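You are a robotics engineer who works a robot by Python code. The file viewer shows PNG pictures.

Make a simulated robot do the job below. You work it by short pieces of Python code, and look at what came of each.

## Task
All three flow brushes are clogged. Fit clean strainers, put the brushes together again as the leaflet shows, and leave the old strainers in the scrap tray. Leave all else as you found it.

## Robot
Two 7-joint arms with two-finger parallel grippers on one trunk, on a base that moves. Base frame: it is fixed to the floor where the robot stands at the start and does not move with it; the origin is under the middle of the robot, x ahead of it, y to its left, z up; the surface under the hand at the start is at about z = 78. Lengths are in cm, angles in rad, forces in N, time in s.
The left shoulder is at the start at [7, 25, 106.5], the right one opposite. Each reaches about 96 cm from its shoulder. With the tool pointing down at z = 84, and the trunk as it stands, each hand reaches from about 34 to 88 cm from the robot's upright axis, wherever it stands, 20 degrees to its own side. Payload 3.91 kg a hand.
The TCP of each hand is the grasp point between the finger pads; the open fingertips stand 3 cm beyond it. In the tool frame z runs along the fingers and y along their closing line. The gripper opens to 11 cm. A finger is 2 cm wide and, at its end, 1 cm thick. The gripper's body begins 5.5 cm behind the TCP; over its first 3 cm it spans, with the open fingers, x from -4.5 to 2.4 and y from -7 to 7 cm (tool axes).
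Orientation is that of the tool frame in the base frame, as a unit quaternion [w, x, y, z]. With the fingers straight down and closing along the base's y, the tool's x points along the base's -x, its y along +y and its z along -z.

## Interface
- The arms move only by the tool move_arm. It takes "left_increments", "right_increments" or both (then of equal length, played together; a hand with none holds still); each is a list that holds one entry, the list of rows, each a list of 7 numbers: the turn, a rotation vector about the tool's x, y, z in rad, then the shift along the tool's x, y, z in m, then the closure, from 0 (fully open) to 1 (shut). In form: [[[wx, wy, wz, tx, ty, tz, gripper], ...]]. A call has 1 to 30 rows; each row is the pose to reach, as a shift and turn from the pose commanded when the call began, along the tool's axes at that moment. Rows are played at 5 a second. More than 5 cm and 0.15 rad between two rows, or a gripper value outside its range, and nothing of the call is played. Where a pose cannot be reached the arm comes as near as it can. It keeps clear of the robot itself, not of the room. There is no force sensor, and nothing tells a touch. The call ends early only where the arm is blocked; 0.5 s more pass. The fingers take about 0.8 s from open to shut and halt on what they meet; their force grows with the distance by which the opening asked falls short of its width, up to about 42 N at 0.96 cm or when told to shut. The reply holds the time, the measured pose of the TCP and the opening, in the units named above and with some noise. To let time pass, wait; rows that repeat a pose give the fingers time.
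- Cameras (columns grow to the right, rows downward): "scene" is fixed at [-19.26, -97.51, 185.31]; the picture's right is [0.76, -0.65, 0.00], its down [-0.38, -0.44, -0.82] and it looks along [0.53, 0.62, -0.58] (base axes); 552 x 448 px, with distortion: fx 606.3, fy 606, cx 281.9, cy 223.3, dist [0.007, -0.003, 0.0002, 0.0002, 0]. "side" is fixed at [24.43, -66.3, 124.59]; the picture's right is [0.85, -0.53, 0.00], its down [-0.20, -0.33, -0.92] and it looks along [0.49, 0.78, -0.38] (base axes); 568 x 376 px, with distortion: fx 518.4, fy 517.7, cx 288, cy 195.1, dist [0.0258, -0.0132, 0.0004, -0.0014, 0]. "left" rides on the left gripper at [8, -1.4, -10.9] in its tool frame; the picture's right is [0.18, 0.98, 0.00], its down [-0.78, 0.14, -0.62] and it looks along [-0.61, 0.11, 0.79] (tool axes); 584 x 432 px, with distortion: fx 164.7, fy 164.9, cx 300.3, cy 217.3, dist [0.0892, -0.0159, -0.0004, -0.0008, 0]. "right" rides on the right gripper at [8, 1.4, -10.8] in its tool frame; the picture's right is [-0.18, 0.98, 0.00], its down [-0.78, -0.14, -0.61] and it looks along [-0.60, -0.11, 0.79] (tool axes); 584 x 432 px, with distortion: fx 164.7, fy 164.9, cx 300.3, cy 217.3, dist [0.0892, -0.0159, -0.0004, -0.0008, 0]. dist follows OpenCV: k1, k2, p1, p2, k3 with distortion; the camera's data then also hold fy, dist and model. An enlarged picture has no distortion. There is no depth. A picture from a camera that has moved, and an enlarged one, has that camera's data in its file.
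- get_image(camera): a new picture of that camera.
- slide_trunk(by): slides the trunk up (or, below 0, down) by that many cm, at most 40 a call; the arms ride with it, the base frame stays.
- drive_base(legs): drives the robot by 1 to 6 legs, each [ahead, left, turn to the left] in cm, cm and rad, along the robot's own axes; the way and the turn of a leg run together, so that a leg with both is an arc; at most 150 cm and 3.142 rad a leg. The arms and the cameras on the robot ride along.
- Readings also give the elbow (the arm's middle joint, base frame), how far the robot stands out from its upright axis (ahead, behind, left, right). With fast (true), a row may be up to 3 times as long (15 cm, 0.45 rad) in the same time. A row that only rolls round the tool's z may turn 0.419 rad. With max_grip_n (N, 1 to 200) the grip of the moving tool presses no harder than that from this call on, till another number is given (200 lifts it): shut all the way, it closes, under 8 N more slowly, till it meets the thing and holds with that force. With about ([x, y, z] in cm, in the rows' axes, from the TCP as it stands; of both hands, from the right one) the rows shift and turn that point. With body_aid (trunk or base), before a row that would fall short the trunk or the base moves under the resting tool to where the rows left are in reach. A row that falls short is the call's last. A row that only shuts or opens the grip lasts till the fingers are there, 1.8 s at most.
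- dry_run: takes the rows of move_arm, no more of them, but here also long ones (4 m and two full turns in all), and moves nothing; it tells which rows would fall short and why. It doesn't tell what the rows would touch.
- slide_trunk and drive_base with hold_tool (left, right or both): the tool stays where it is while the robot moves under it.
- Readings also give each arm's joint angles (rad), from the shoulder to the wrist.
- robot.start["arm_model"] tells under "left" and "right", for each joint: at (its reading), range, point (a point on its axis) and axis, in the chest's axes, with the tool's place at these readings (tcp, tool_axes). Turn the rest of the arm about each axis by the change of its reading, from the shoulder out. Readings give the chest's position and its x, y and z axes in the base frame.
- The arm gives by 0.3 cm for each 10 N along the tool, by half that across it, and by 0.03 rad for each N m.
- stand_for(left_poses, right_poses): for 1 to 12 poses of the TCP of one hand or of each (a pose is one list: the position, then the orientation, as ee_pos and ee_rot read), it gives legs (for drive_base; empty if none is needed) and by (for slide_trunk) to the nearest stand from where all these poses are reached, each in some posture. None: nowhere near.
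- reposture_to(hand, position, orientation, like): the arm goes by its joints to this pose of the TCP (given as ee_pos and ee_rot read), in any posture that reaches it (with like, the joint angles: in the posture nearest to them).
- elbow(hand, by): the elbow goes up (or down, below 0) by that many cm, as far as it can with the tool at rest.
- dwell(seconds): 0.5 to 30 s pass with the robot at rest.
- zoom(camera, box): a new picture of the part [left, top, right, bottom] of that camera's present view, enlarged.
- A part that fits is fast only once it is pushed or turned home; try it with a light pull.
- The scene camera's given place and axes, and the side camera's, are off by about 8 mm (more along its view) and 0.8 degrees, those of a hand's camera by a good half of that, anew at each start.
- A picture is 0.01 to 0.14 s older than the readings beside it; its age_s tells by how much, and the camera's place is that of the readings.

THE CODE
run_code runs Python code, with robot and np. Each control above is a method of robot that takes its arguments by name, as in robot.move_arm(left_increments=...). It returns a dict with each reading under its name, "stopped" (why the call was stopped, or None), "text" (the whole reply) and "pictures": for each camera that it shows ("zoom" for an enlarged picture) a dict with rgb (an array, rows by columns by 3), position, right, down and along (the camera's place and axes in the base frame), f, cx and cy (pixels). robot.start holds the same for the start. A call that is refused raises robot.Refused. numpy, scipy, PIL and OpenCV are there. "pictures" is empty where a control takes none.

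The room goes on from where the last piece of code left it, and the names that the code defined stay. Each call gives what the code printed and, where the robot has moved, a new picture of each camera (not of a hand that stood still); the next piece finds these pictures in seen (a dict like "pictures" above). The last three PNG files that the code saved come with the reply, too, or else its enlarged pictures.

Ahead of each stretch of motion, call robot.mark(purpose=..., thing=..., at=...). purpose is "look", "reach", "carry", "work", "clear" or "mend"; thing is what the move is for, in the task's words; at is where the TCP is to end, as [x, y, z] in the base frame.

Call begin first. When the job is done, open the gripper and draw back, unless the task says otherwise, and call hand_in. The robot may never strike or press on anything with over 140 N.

Request:
begin()

```text
The code runs in /workdir/runs/start0.
time_s: 0.0
left_ee_pos: [41.7, 7.05, 104.51]
left_ee_rot: [-0.001, 0.0, 1.0, 0.001]
left_finger_gap: 10.99
left_joint angles: [1.644, 0.471, -1.141, 2.084, -1.274, 1.934, -1.459]
left_elbow: [43.28, 41.68, 109.86]
right_ee_pos: [46.37, -34.68, 100.66]
right_ee_rot: [0.0, 0.0, 1.0, 0.0]
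right_finger_gap: 10.99
right_joint angles: [1.358, 1.138, -0.92, 2.089, -1.417, 2.011, -2.185]
right_elbow: [25.29, -60.67, 103.59]
trunk travel left (down, up): [-50.0, 44.0]
robot x, y, heading: [0.04, 0.07, 0.0]
stands out: [51.9, 29.0, 49.2, 69.0]
chest position: [0.36, -0.07, 106.42]
chest axes: [[1.0, 0.0, -0.0035], [0.0, 1.0, 0.001], [0.0035, -0.001, 1.0]]
at 0 s; pictures: scene, right, left, side
```

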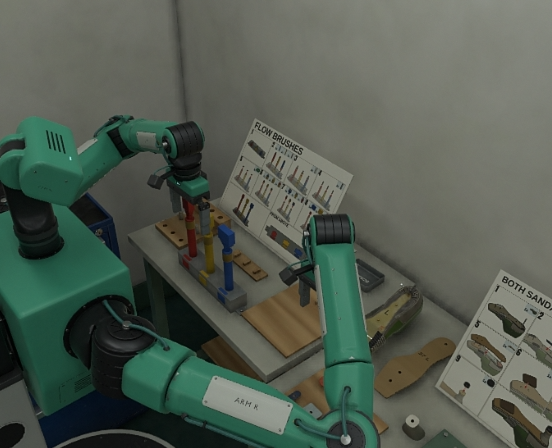

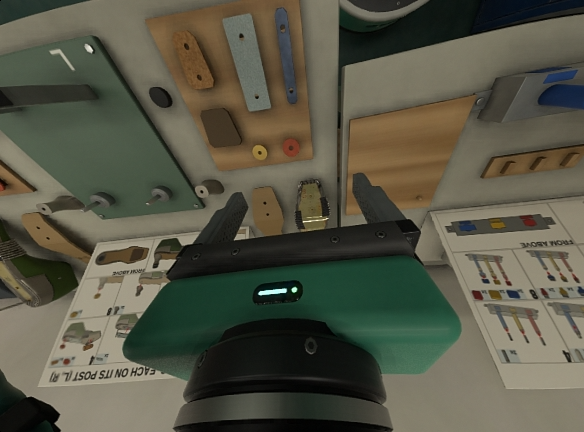

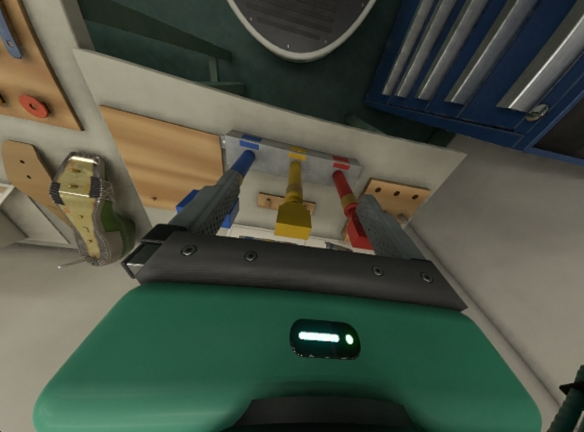

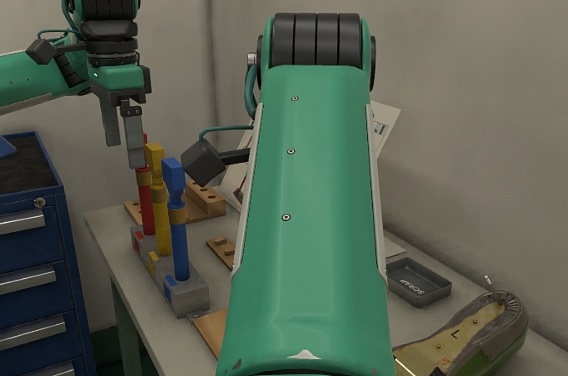

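```python
from PIL import Image
import cv2, json
def save(p,name):
    Image.fromarray(p['rgb'] if isinstance(p,dict) else p).save(name)
def zoom(cam,box,name=None):
    r=robot.zoom(camera=cam,box=box)
    p=r['pictures']['zoom']
    if name: save(p,name)
    return p
z1=zoom('scene',[215,110,365,260],'a.png')
z2=zoom('scene',[145,180,285,320],'b.png')
z3=zoom('side',[110,120,250,330],'c.png')
print({k:v for k,v in z1.items() if k!='rgb'}, z1['rgb'].shape)
print(robot.start.keys())
print(robot.start['arm_model'])
```

```text
{'position': array([-19.26, -97.51, 185.31]), 'right': array([ 0.7605, -0.6493,  0.    ]), 'down': array([-0.3759, -0.4403, -0.8154]), 'along': array([ 0.5294,  0.6201, -0.5789]), 'f': 1815.1, 'cx': 251.6, 'cy': 339.3, 'age_s': 0.071} (449, 552, 3)
dict_keys(['stopped', 'text', 'time_s', 'left_ee_pos', 'left_ee_rot', 'left_finger_gap', 'left_joint angles', 'left_elbow', 'right_ee_pos', 'right_ee_rot', 'right_finger_gap', 'right_joint angles', 'right_elbow', 'trunk travel left (down, up)', 'robot x, y, heading', 'stands out', 'chest position', 'chest axes', 'pictures', 'arm_model'])
{'left': {'at': [1.64427, 0.47089, -1.14179, 2.08375, -1.27374, 1.9347, -1.45979], 'range': [[-1.15192, 2.96706], [-0.40143, 2.56563], [-2.56563, 2.56563], [0.03491, 2.51327], [-2.86234, 2.86234], [-2.00713, 2.00713], [-3.00197, 3.00197]], 'point': [[6.63, 17.55, 0.04], [6.63, 25.11, 0.03], [17.29, 30.55, 0.85], [42.93, 41.64, 3.65], [43.6, 30.64, 8.43], [40.94, 7.29, 17.39], [40.97, 7.28, 11.89]], 'axis': [[0.0, -1.0, 0.001], [-0.0769, 0.001, 0.997], [-0.8885, -0.4538, -0.0681], [0.2581, -0.3716, -0.8918], [0.1055, 0.9284, -0.3563], [0.9938, -0.1108, 0.0056], [-0.0055, 0.0011, 1.0]], 'slides': [False, False, False, False, False, False, False], 'tcp': [41.05, 7.27, -1.61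], 'tool_axes': [[-1.0, 0.0001, -0.0055], [0.0001, 1.0, -0.0011], [0.0055, -0.0011, -1.0]]}, 'right': {'at': [1.35822, 1.13743, -0.91944, 2.08898, -1.41668, 2.00992, -2.18515], 'range': [[-1.15192, 2.96706], [-0.40143, 2.56563], [-2.56563, 2.56563], [0.03491, 2.51327], [-2.86234, 2.86234], [-2.00713, 2.00713], [-3.00197, 3.00197]], 'point': [[6.63, -17.33, 0.07], [6.63, -24.89, 0.08], [11.56, -35.78, -0.95], [24.72, -60.53, -2.48], [32.41, -53.01, 2.87], [45.47, -34.39, 13.62], [45.51, -34.4, 8.12]], 'axis': [[0.0, -1.0, 0.001], [-0.2076, -0.001, -0.9782], [0.4108, -0.9076, -0.0863], [-0.3731, -0.2537, 0.8925], [0.5192, 0.7401, 0.4274], [-0.8171, 0.5765, -0.0057], [0.0062, -0.0012, -1.0]], 'slides': [False, False, False, False, False, False, False], 'tcp': [45.59, -34.41, -5.38], 'tool_axes': [[-1.0, 0.0001, -0.0062], [0.0001, 1.0, -0.0012], [0.0062, -0.0012, -1.0]]}}
at 0 s; pictures: a.png, b.png, c.png
```

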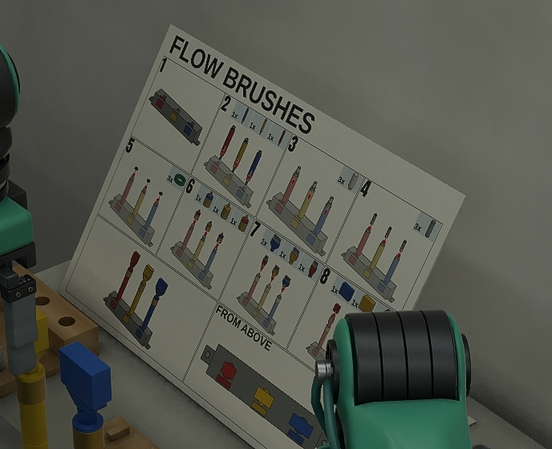

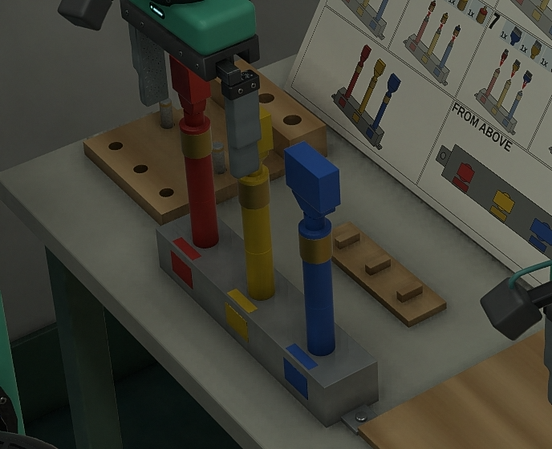

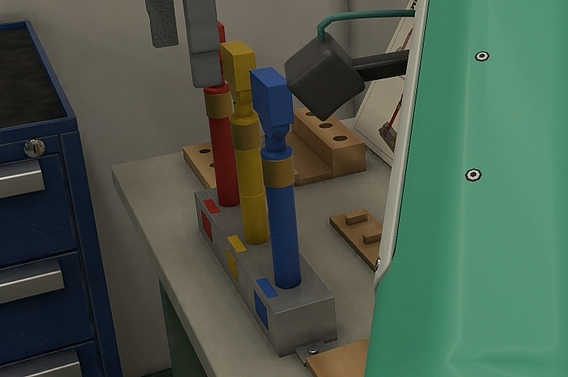

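```python
z1=zoom('scene',[240,125,315,195],'a.png')
z2=zoom('scene',[285,150,360,225],'b.png')
z3=zoom('scene',[222,155,302,230],'c.png')
```

```text
at 0 s; pictures: a.png, b.png, c.png
```

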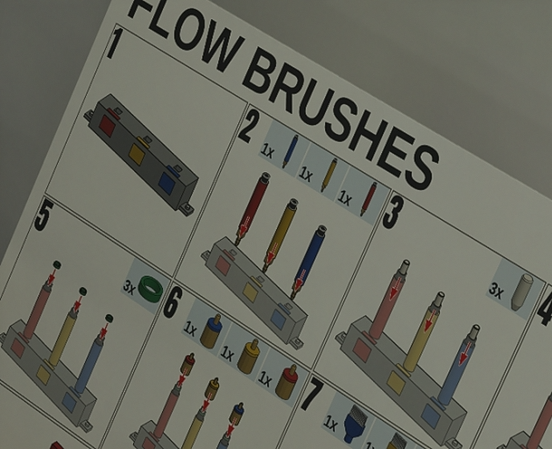

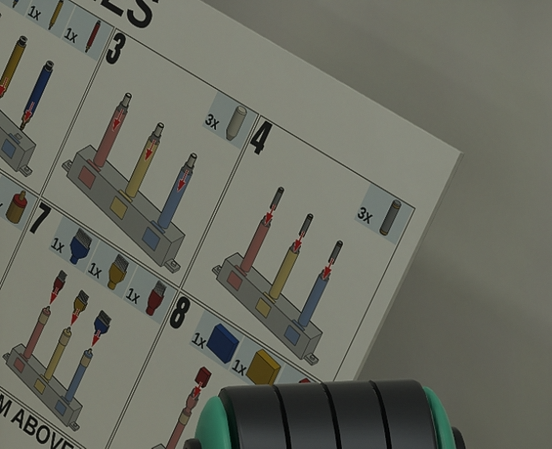

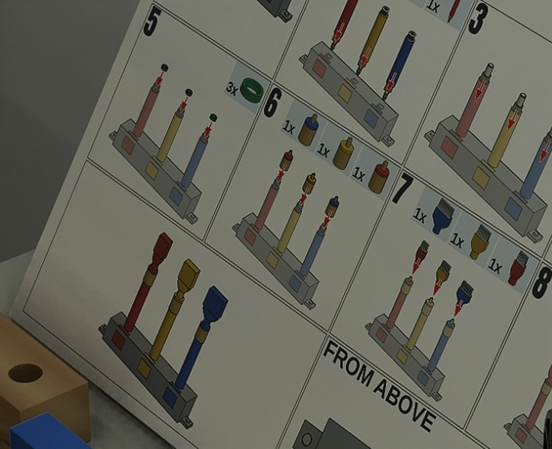

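```python
z1=zoom('right',[420,190,584,400],'a.png')
z2=zoom('right',[420,40,584,220],'b.png')
z3=zoom('left',[200,110,440,260],'c.png')
```

```text
at 0 s; pictures: a.png, b.png, c.png
```

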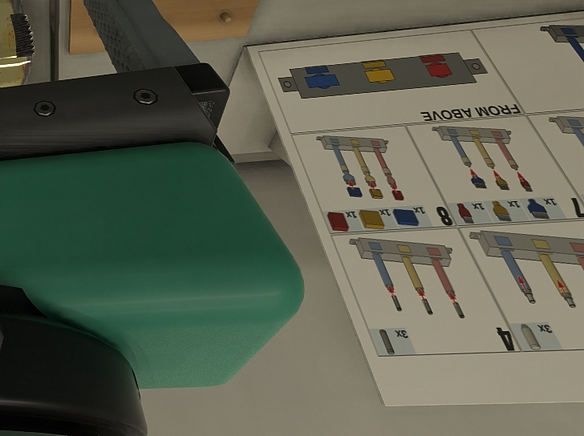

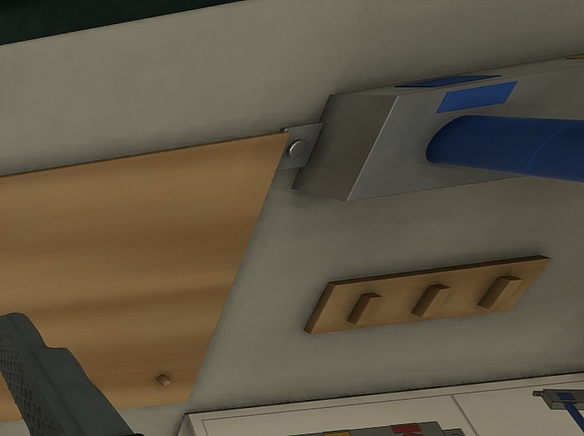

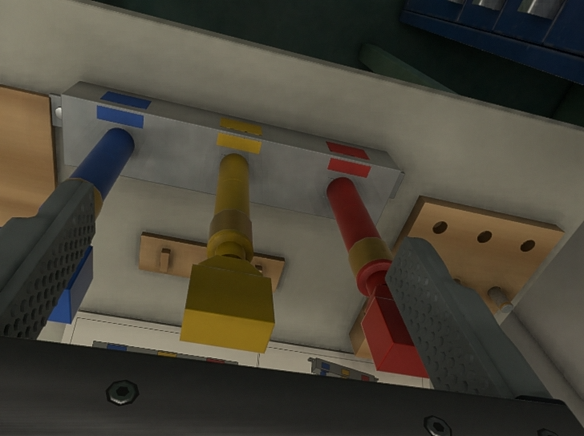

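```python
def zoomup(cam,box,name,s=2,gain=1.6):
    p=zoom(cam,box)
    im=cv2.resize(p['rgb'],None,fx=s,fy=s,interpolation=cv2.INTER_CUBIC)
    im=np.clip(im.astype(float)*gain,0,255).astype(np.uint8)
    save(im,name); return p
zoomup('scene',[265,135,325,195],'a.png')
zoomup('scene',[240,165,300,225],'b.png')
zoomup('scene',[300,165,355,215],'c.png')
```

```text
at 0 s; pictures: a.png, b.png, c.png
```

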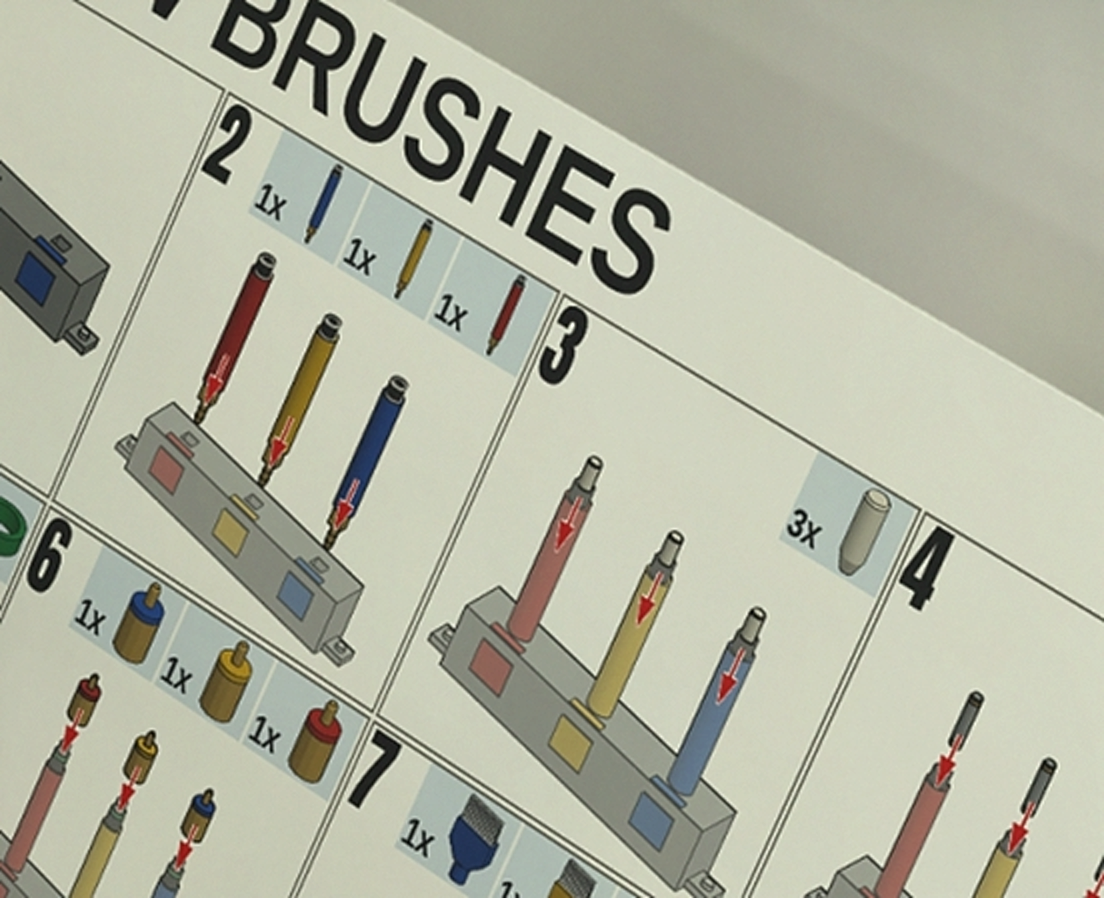

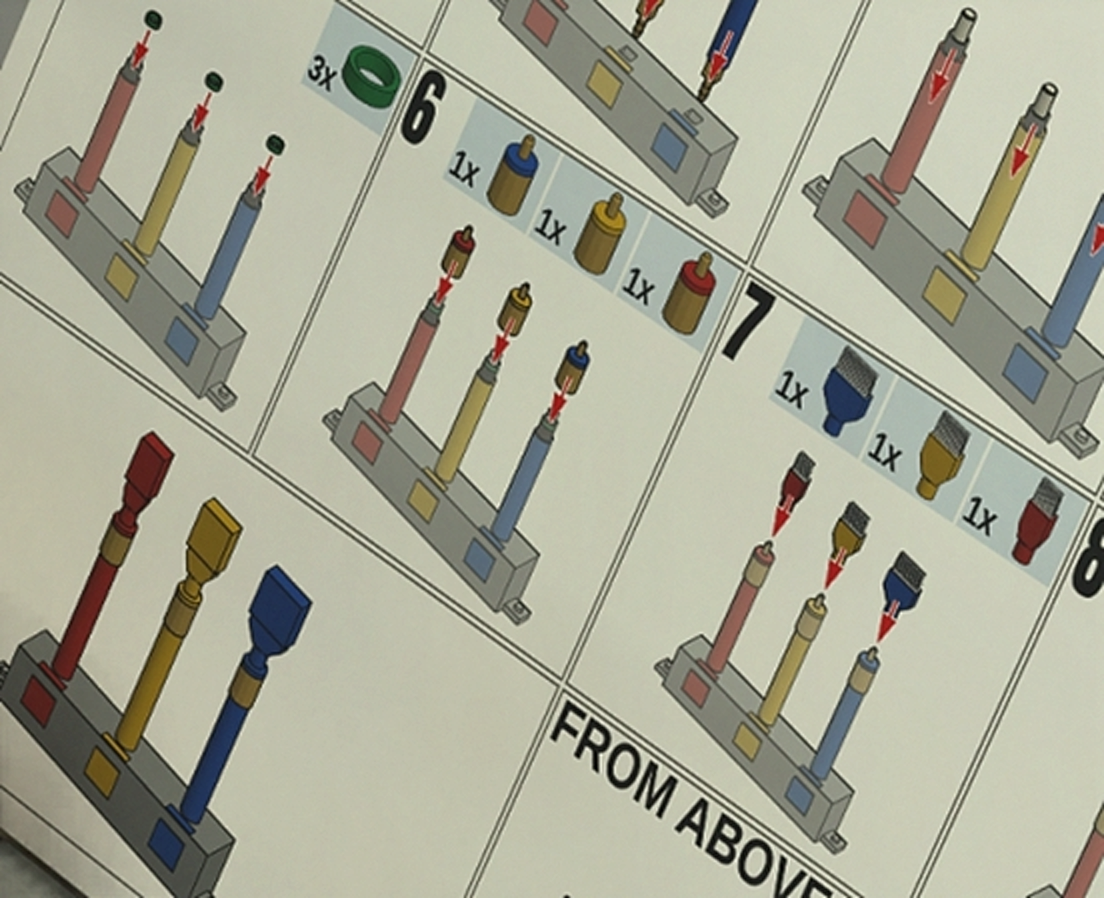

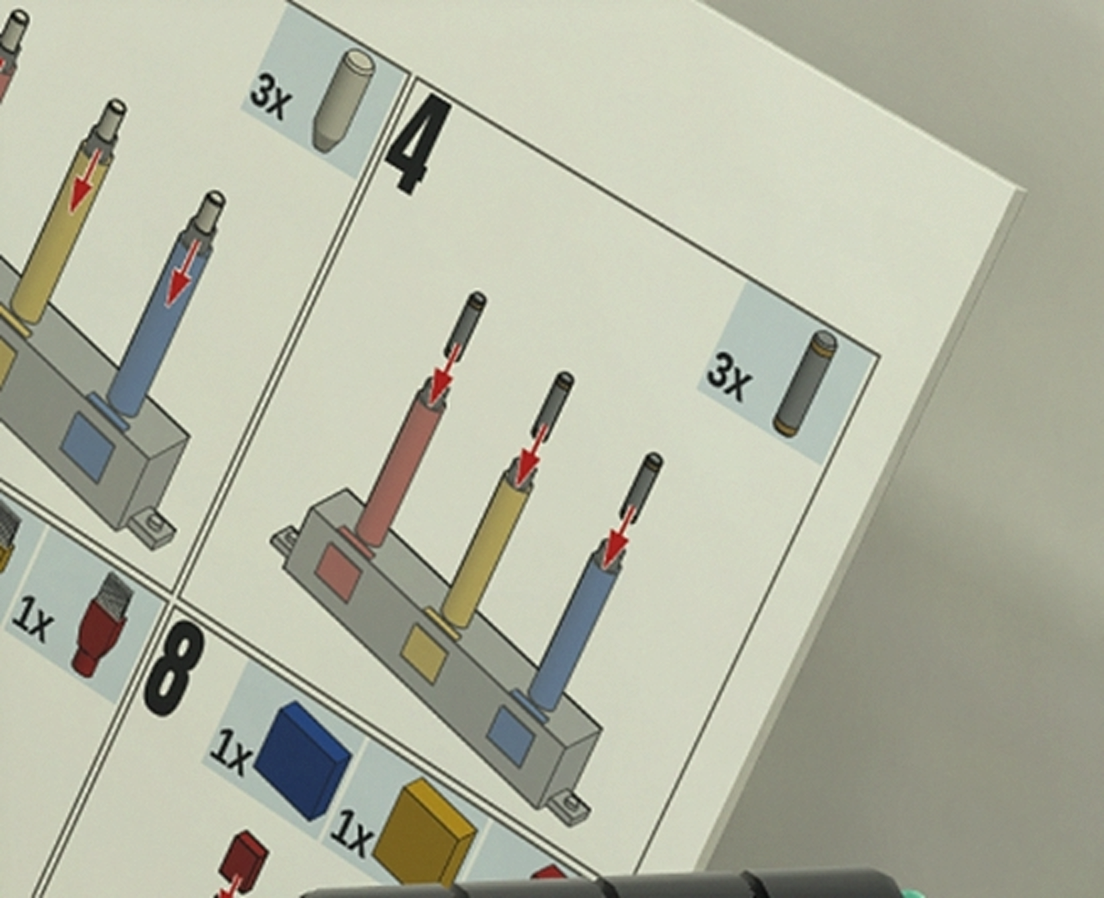

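```python
zoomup('scene',[150,190,240,265],'a.png')
zoomup('scene',[195,215,285,290],'b.png')
zoomup('side',[130,130,230,230],'c.png')
```

```text
at 0 s; pictures: a.png, b.png, c.png
```

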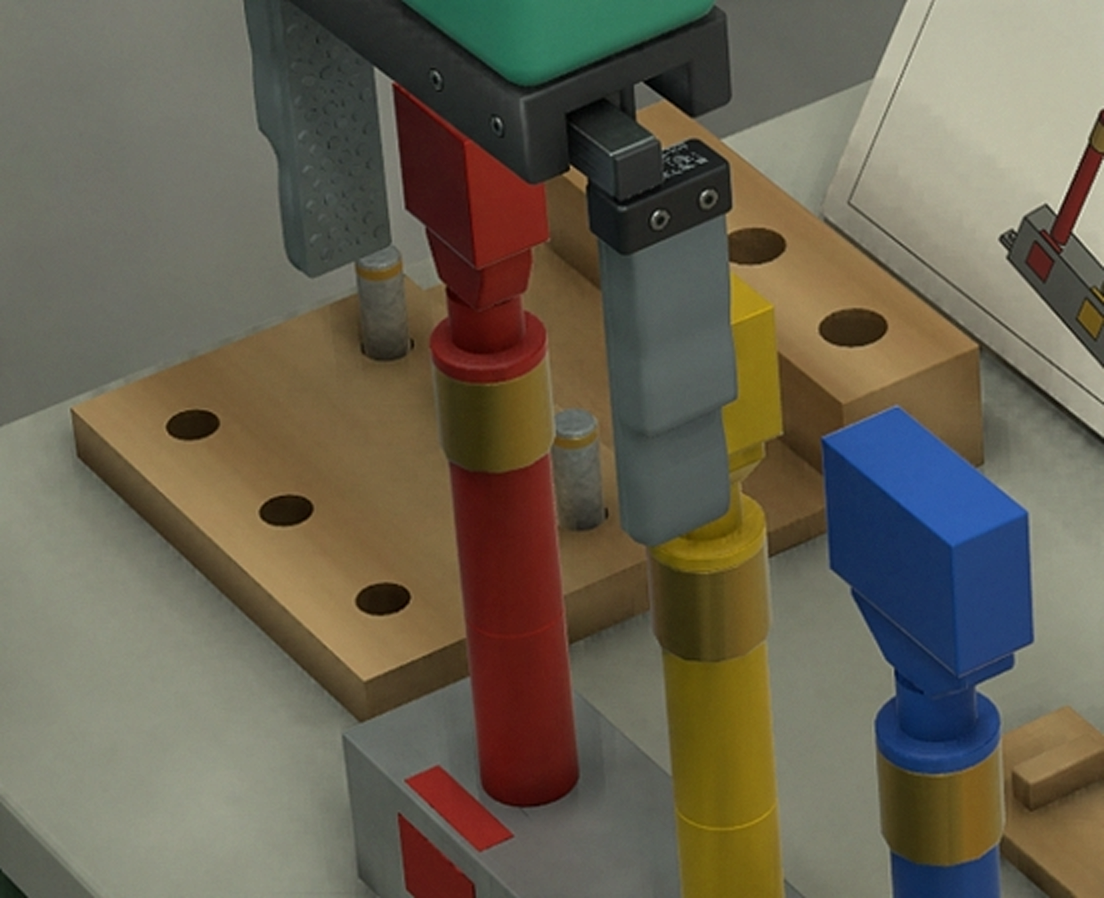

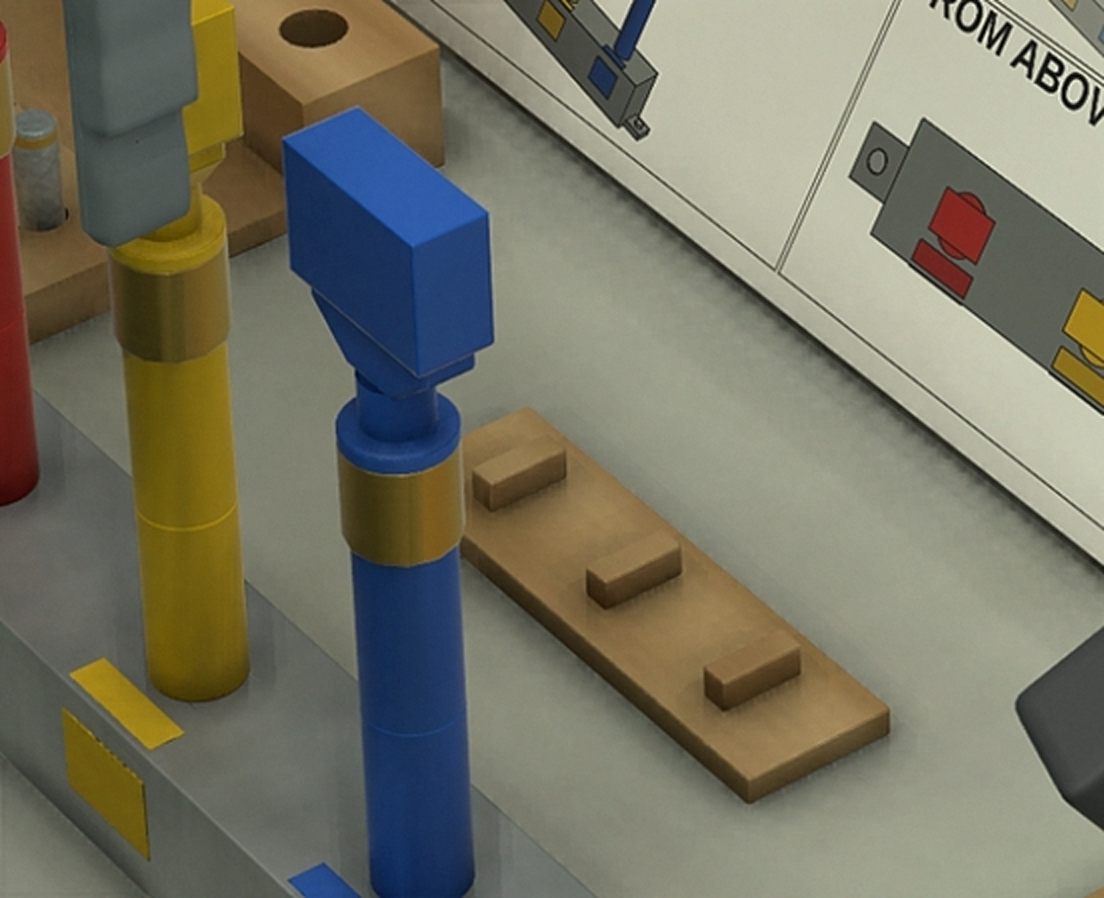

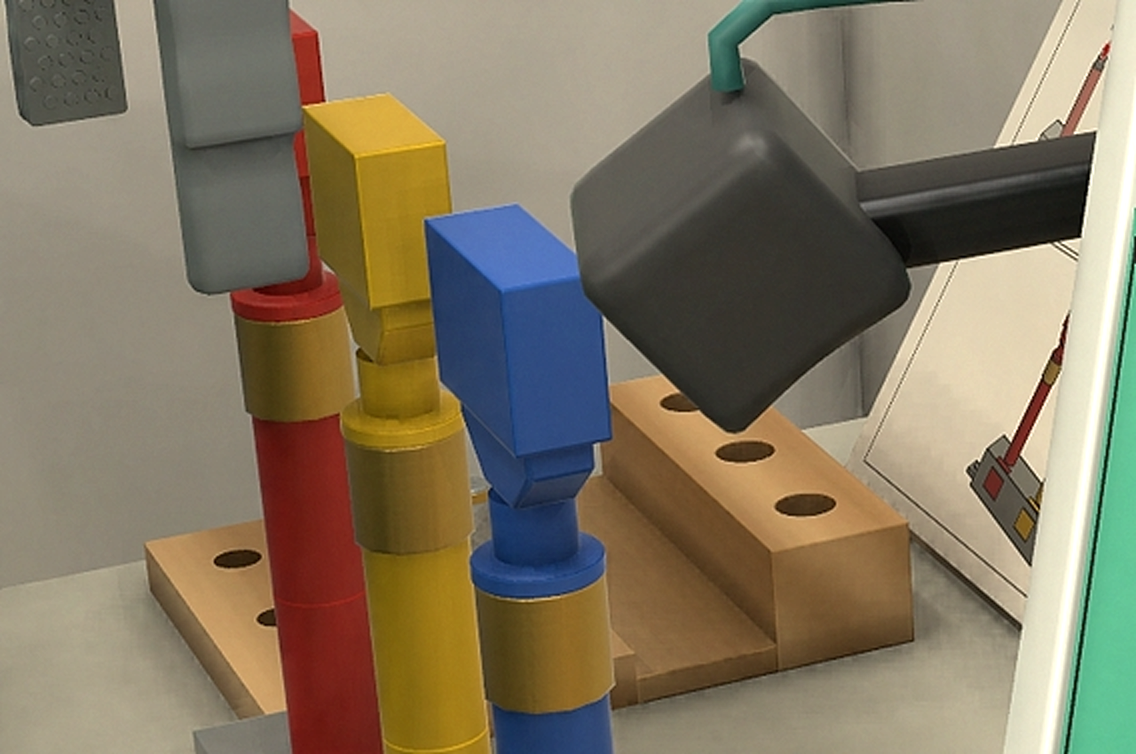

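```python
zoomup('left',[340,160,450,240],'a.png')
zoomup('side',[360,230,480,320],'b.png')
zoomup('scene',[235,245,400,370],'c.png')
```

```text
at 0 s; pictures: a.png, b.png, c.png
```

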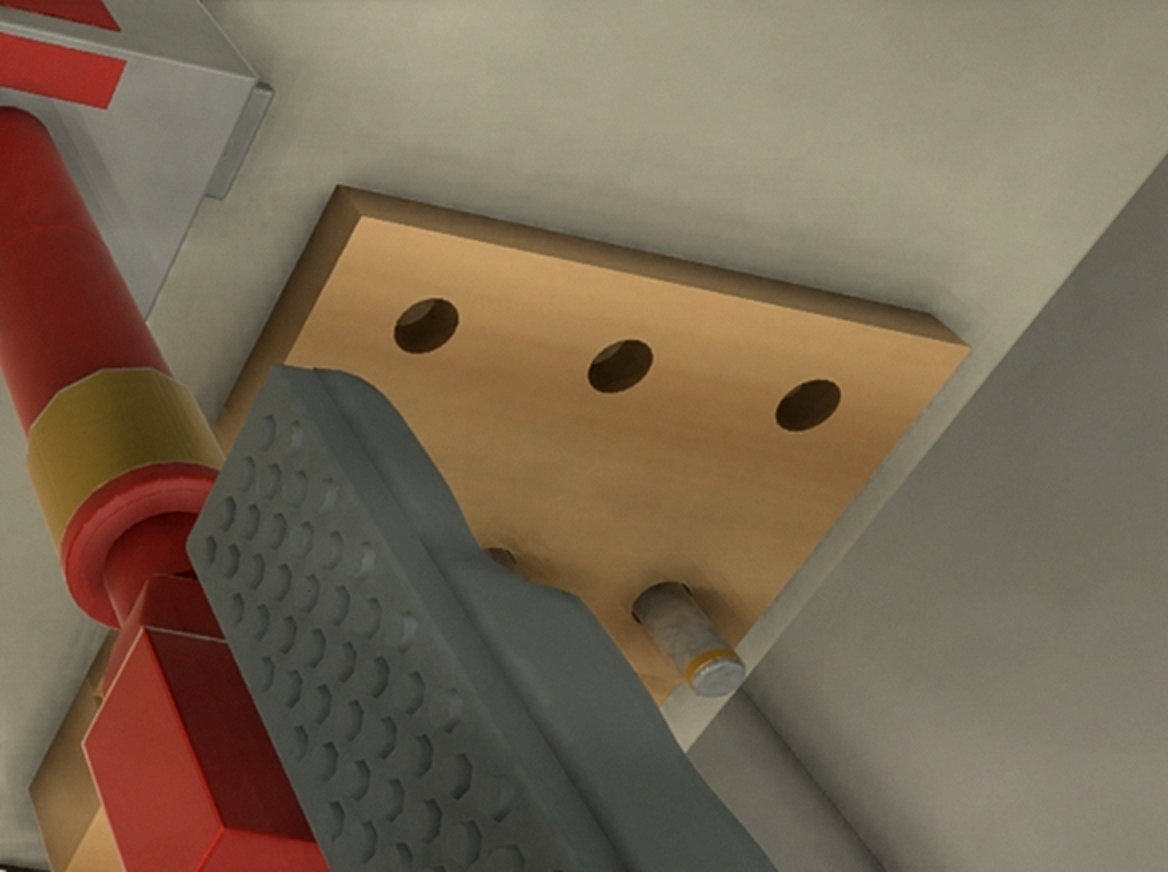

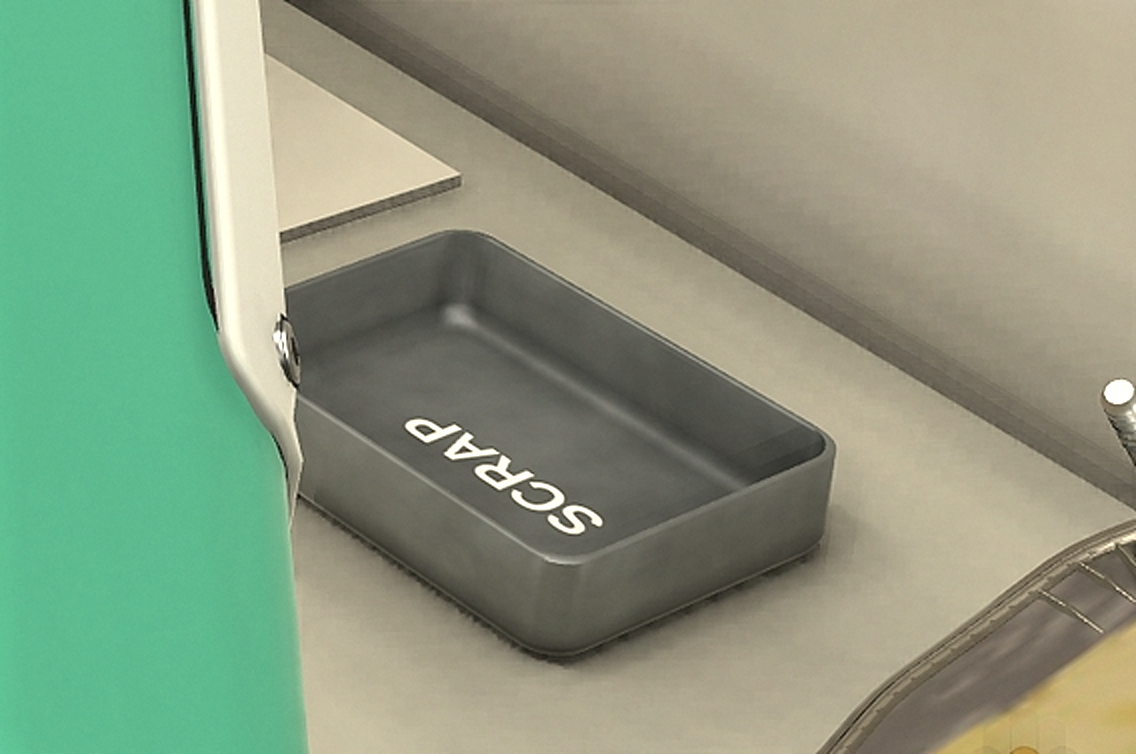

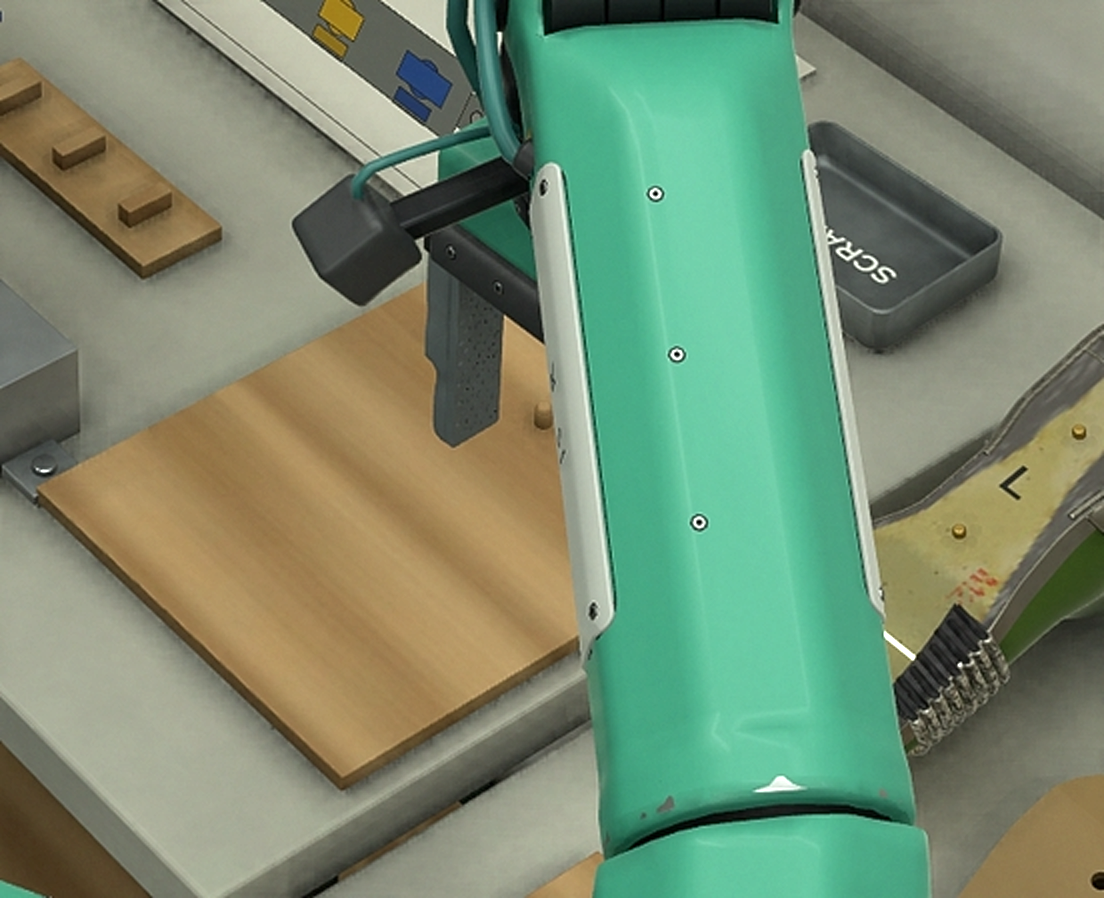

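```python
from scipy.spatial.transform import Rotation as R
from scipy.optimize import least_squares
for k,p in robot.start['pictures'].items():
    print(k,{a:b for a,b in p.items() if a!='rgb'},p['rgb'].shape)
def ray(p,u,v):
    fx=p['f']; fy=p.get('fy',p['f'])
    if p.get('dist') is not None:
        K=np.array([[fx,0,p['cx']],[0,fy,p['cy']],[0,0,1.]])
        x,y=cv2.undistortPointsIter(np.array([[[u,v]]],float),K,np.array(p['dist'],float),None,None,(3,50,1e-9))[0,0]
    else:
        x=(u-p['cx'])/fx; y=(v-p['cy'])/fy
    d=np.array(p['right'])*x+np.array(p['down'])*y+np.array(p['along'])
    return np.array(p['position'],float), d/np.linalg.norm(d)
def proj(p,X):
    X=np.atleast_2d(np.array(X,float))-np.array(p['position'])
    c=np.stack([X@np.array(p['right']),X@np.array(p['down']),X@np.array(p['along'])],1)
    fx=p['f']; fy=p.get('fy',p['f'])
    x=c[:,0]/c[:,2]; y=c[:,1]/c[:,2]
    if p.get('dist') is not None:
        k1,k2,p1,p2,k3=p['dist']; r2=x*x+y*y
        s=1+k1*r2+k2*r2*r2+k3*r2**3
        x,y=x*s+2*p1*x*y+p2*(r2+2*x*x), y*s+p1*(r2+2*y*y)+2*p2*x*y
    return np.stack([x*fx+p['cx'],y*fy+p['cy']],1).squeeze()
def atz(p,u,v,z):
    o,d=ray(p,u,v); return o+d*(z-o[2])/d[2]
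def tri(*rays):
    A=np.zeros((3,3));b=np.zeros(3)
    for o,d in rays:
        M=np.eye(3)-np.outer(d,d);A+=M;b+=M@o
    X=np.linalg.solve(A,b)
    return X,[round(float(np.linalg.norm((np.eye(3)-np.outer(d,d))@(X-o))),2) for o,d in rays]
np.set_printoptions(precision=2,suppress=True,linewidth=160)
def zu(cam,box,name,s=2,gain=1.5):
    p=dict(zoom(cam,box))
    im=cv2.resize(p['rgb'],None,fx=s,fy=s,interpolation=cv2.INTER_CUBIC)
    im=np.clip(im.astype(float)*gain,0,255).astype(np.uint8)
    p['rgb']=im; p['f']=p['f']*s; p['cx']=(p['cx']+.5)*s-.5; p['cy']=(p['cy']+.5)*s-.5
    if 'fy' in p: p['fy']*=s
    if name: save(im,name)
    return p
S1=zu('scene',[165,185,285,320],'a.png')
D1=zu('side',[110,125,250,325],'b.png')
L1=zu('left',[205,115,445,255],'c.png')
```

```text
scene {'position': array([-19.26, -97.51, 185.31]), 'right': array([ 0.7605, -0.6493,  0.    ]), 'down': array([-0.3759, -0.4403, -0.8154]), 'along': array([ 0.5294,  0.6201, -0.5789]), 'f': 606.3, 'cx': 281.9, 'cy': 223.3, 'fy': 606.0, 'dist': array([ 0.007 , -0.003 ,  0.0002,  0.0002,  0.    ]), 'model': 'radial', 'age_s': 0.071} (448, 552, 3)
right {'position': array([ 38.49, -33.24, 111.56]), 'right': array([1.802e-01, 9.837e-01, 4.000e-04]), 'down': array([ 0.7758, -0.1423,  0.6147]), 'along': array([ 0.6048, -0.1105, -0.7887]), 'f': 164.7, 'cx': 300.3, 'cy': 217.3, 'fy': 164.9, 'dist': array([ 0.0892, -0.0159, -0.0004, -0.0008,  0.    ]), 'model': 'radial', 'age_s': 0.026} (432, 584, 3)
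left {'position': array([ 33.78,   5.57, 115.28]), 'right': array([-0.1783,  0.984 ,  0.0015]), 'down': array([0.777 , 0.1399, 0.6138]), 'along': array([ 0.6037,  0.1106, -0.7895]), 'f': 164.7, 'cx': 300.3, 'cy': 217.3, 'fy': 164.9, 'dist': array([ 0.0892, -0.0159, -0.0004, -0.0008,  0.    ]), 'model': 'radial', 'age_s': 0.036} (432, 584, 3)
side {'position': array([ 24.43, -66.3 , 124.59]), 'right': array([ 0.8494, -0.5278,  0.    ]), 'down': array([-0.2025, -0.3259, -0.9235]), 'along': array([ 0.4874,  0.7844, -0.3836]), 'f': 518.4, 'cx': 288.0, 'cy': 195.1, 'fy': 517.7, 'dist': array([ 0.0258, -0.0132,  0.0004, -0.0014,  0.    ]), 'model': 'radial', 'age_s': 0.091} (376, 568, 3)
at 0 s; pictures: a.png, b.png, c.png
```

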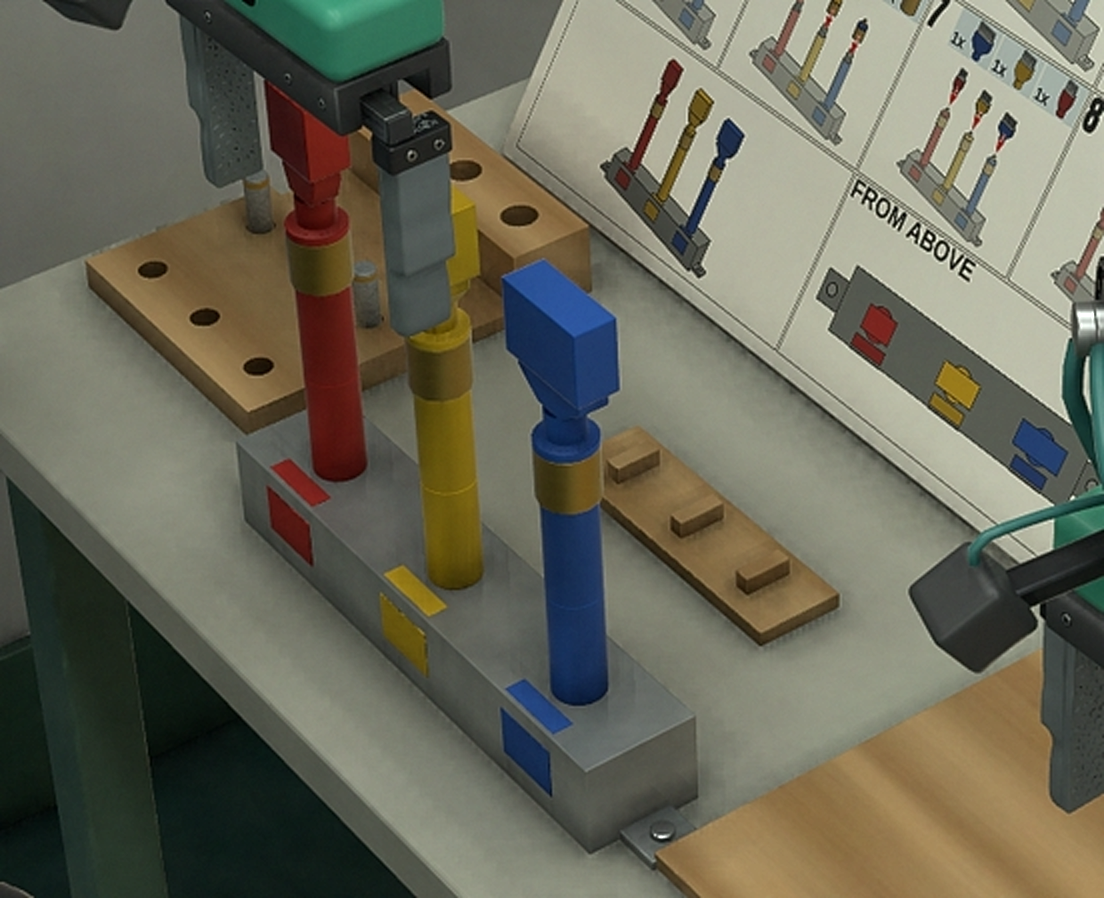

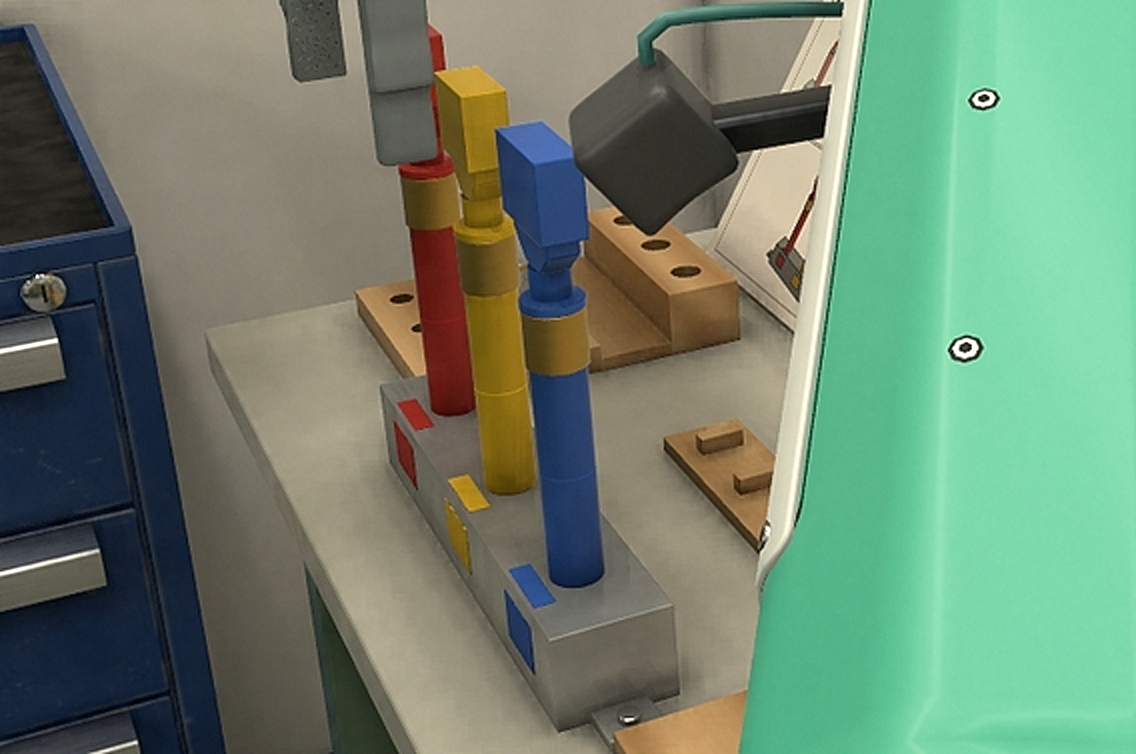

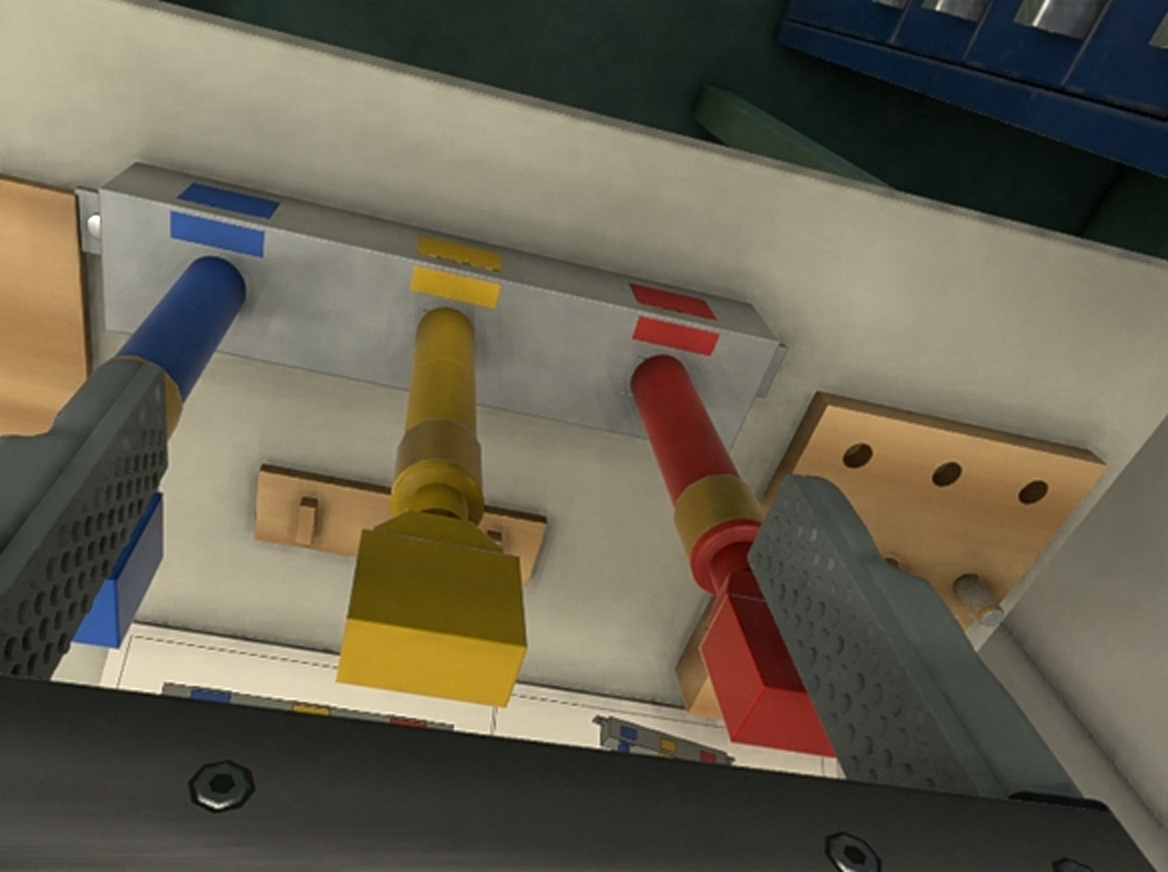

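```python
R1=zu('right',[440,55,584,195],'a.png')
R2=zu('right',[335,80,485,230],'b.png')
def T(*a):
    return tri(*[ray(a[i],*a[i+1]) for i in range(0,len(a),2)])
print('rack top FR',T(S1,(586,770),D1,(549,641),L1,(101,188)))
print('rack top FL',T(S1,(237,442),D1,(381,386),L1,(779,344)))
print('rack top BR',T(S1,(694,717),D1,(674,604),L1,(106,330)))
print('rack bot FR',T(S1,(590,852),D1,(558,729),L1,(136,163)))
print('holder top FL',T(S1,(86,261),D1,(356,290),L1,(1105,463)))
print('hole far',T(S1,(153,269),D1,(401,298),L1,(1033,492)))
print('hole mid',T(S1,(205,317),L1,(947,474)))
print('hole near',T(S1,(258,366),L1,(858,455)))
print('strainer far top',T(S1,(256,178),L1,(991,616)))
print('big hole near',T(S1,(519,215),D1,(685,271)))
print('big hole mid',T(S1,(464,170),D1,(655,245)))
print('rest corner',T(S1,(638,427),D1,(738,420),L1,(530,582)))
```

```text
rack top FR (array([42.92, -5.69, 83.89]), [0.37, 0.61, 0.28])
rack top FL (array([44.1 , 19.9 , 83.38]), [0.39, 0.57, 0.26])
rack top BR (array([47.87, -5.92, 83.91]), [0.48, 0.58, 0.14])
rack bot FR (array([42.87, -5.72, 79.92]), [0.42, 0.66, 0.27])
holder top FL (array([47.8 , 38.72, 80.55]), [0.38, 0.62, 0.37])
hole far (array([49.73, 36.22, 80.58]), [0.36, 0.51, 0.29])
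hole mid (array([48.81, 30.75, 81.42]), [0.11, 0.11])
hole near (array([48.62, 26.23, 81.44]), [0.11, 0.11])
strainer far top (array([54.18, 34.53, 84.46]), [0.11, 0.11])
big hole near (array([63.33, 27.22, 82.42]), [0.37, 0.37])
big hole mid (array([63.53, 31.81, 82.38]), [0.34, 0.34])
rest corner (array([59.7 , 13.56, 80.07]), [0.39, 0.56, 0.24])
at 0 s; pictures: a.png, b.png
```

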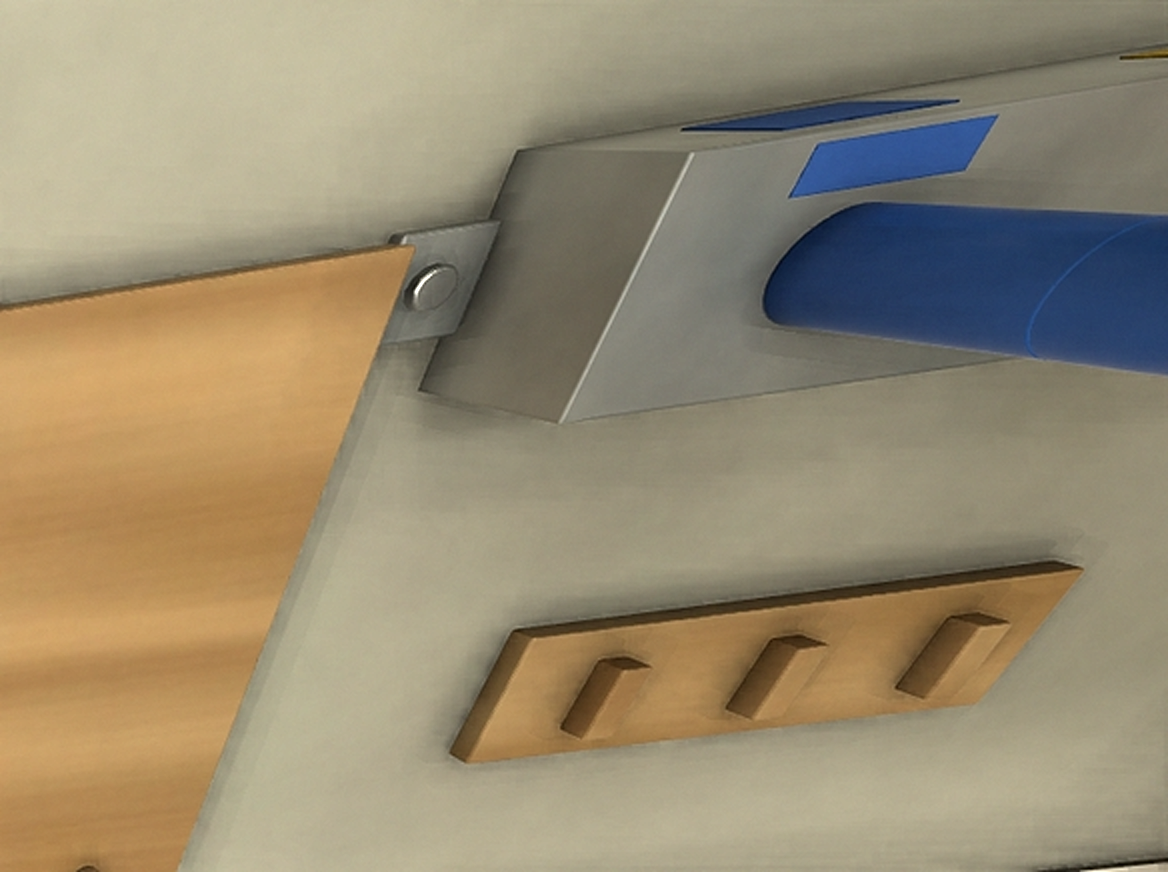

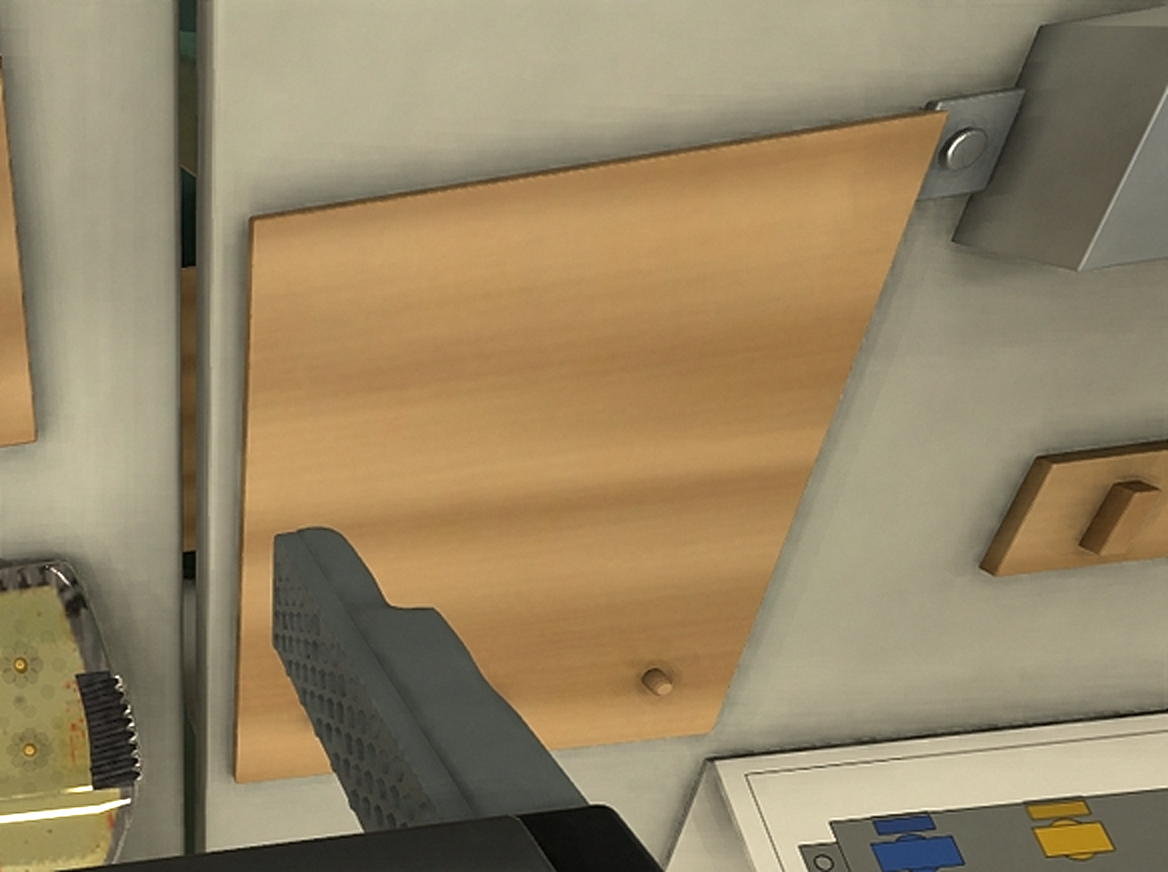

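```python
def crop(cam,box,name,s=3,gain=1.7):
    p=zoom(cam,box)
    q=robot.get_image(camera=cam)['pictures'][cam]
    # keep only the box itself
    pts=[proj(p,np.add(*[a*b for a,b in zip(ray(q,u,v),(1,100))])) for u,v in ((box[0],box[1]),(box[2],box[3]))]
    x0,y0=np.maximum(np.round(pts[0]).astype(int),0);x1,y1=np.round(pts[1]).astype(int)
    im=p['rgb'][y0:y1,x0:x1]
    s=max(1,900/max(im.shape[:2]))
    im=cv2.resize(im,None,fx=s,fy=s,interpolation=cv2.INTER_CUBIC)
    save(np.clip(im.astype(float)*gain,0,255).astype(np.uint8),name)
crop('scene',[238,163,265,192],'a.png')
crop('scene',[257,177,280,203],'b.png')
crop('scene',[288,160,315,187],'c.png')
```

```text
at 0 s; pictures: a.png, b.png, c.png
```

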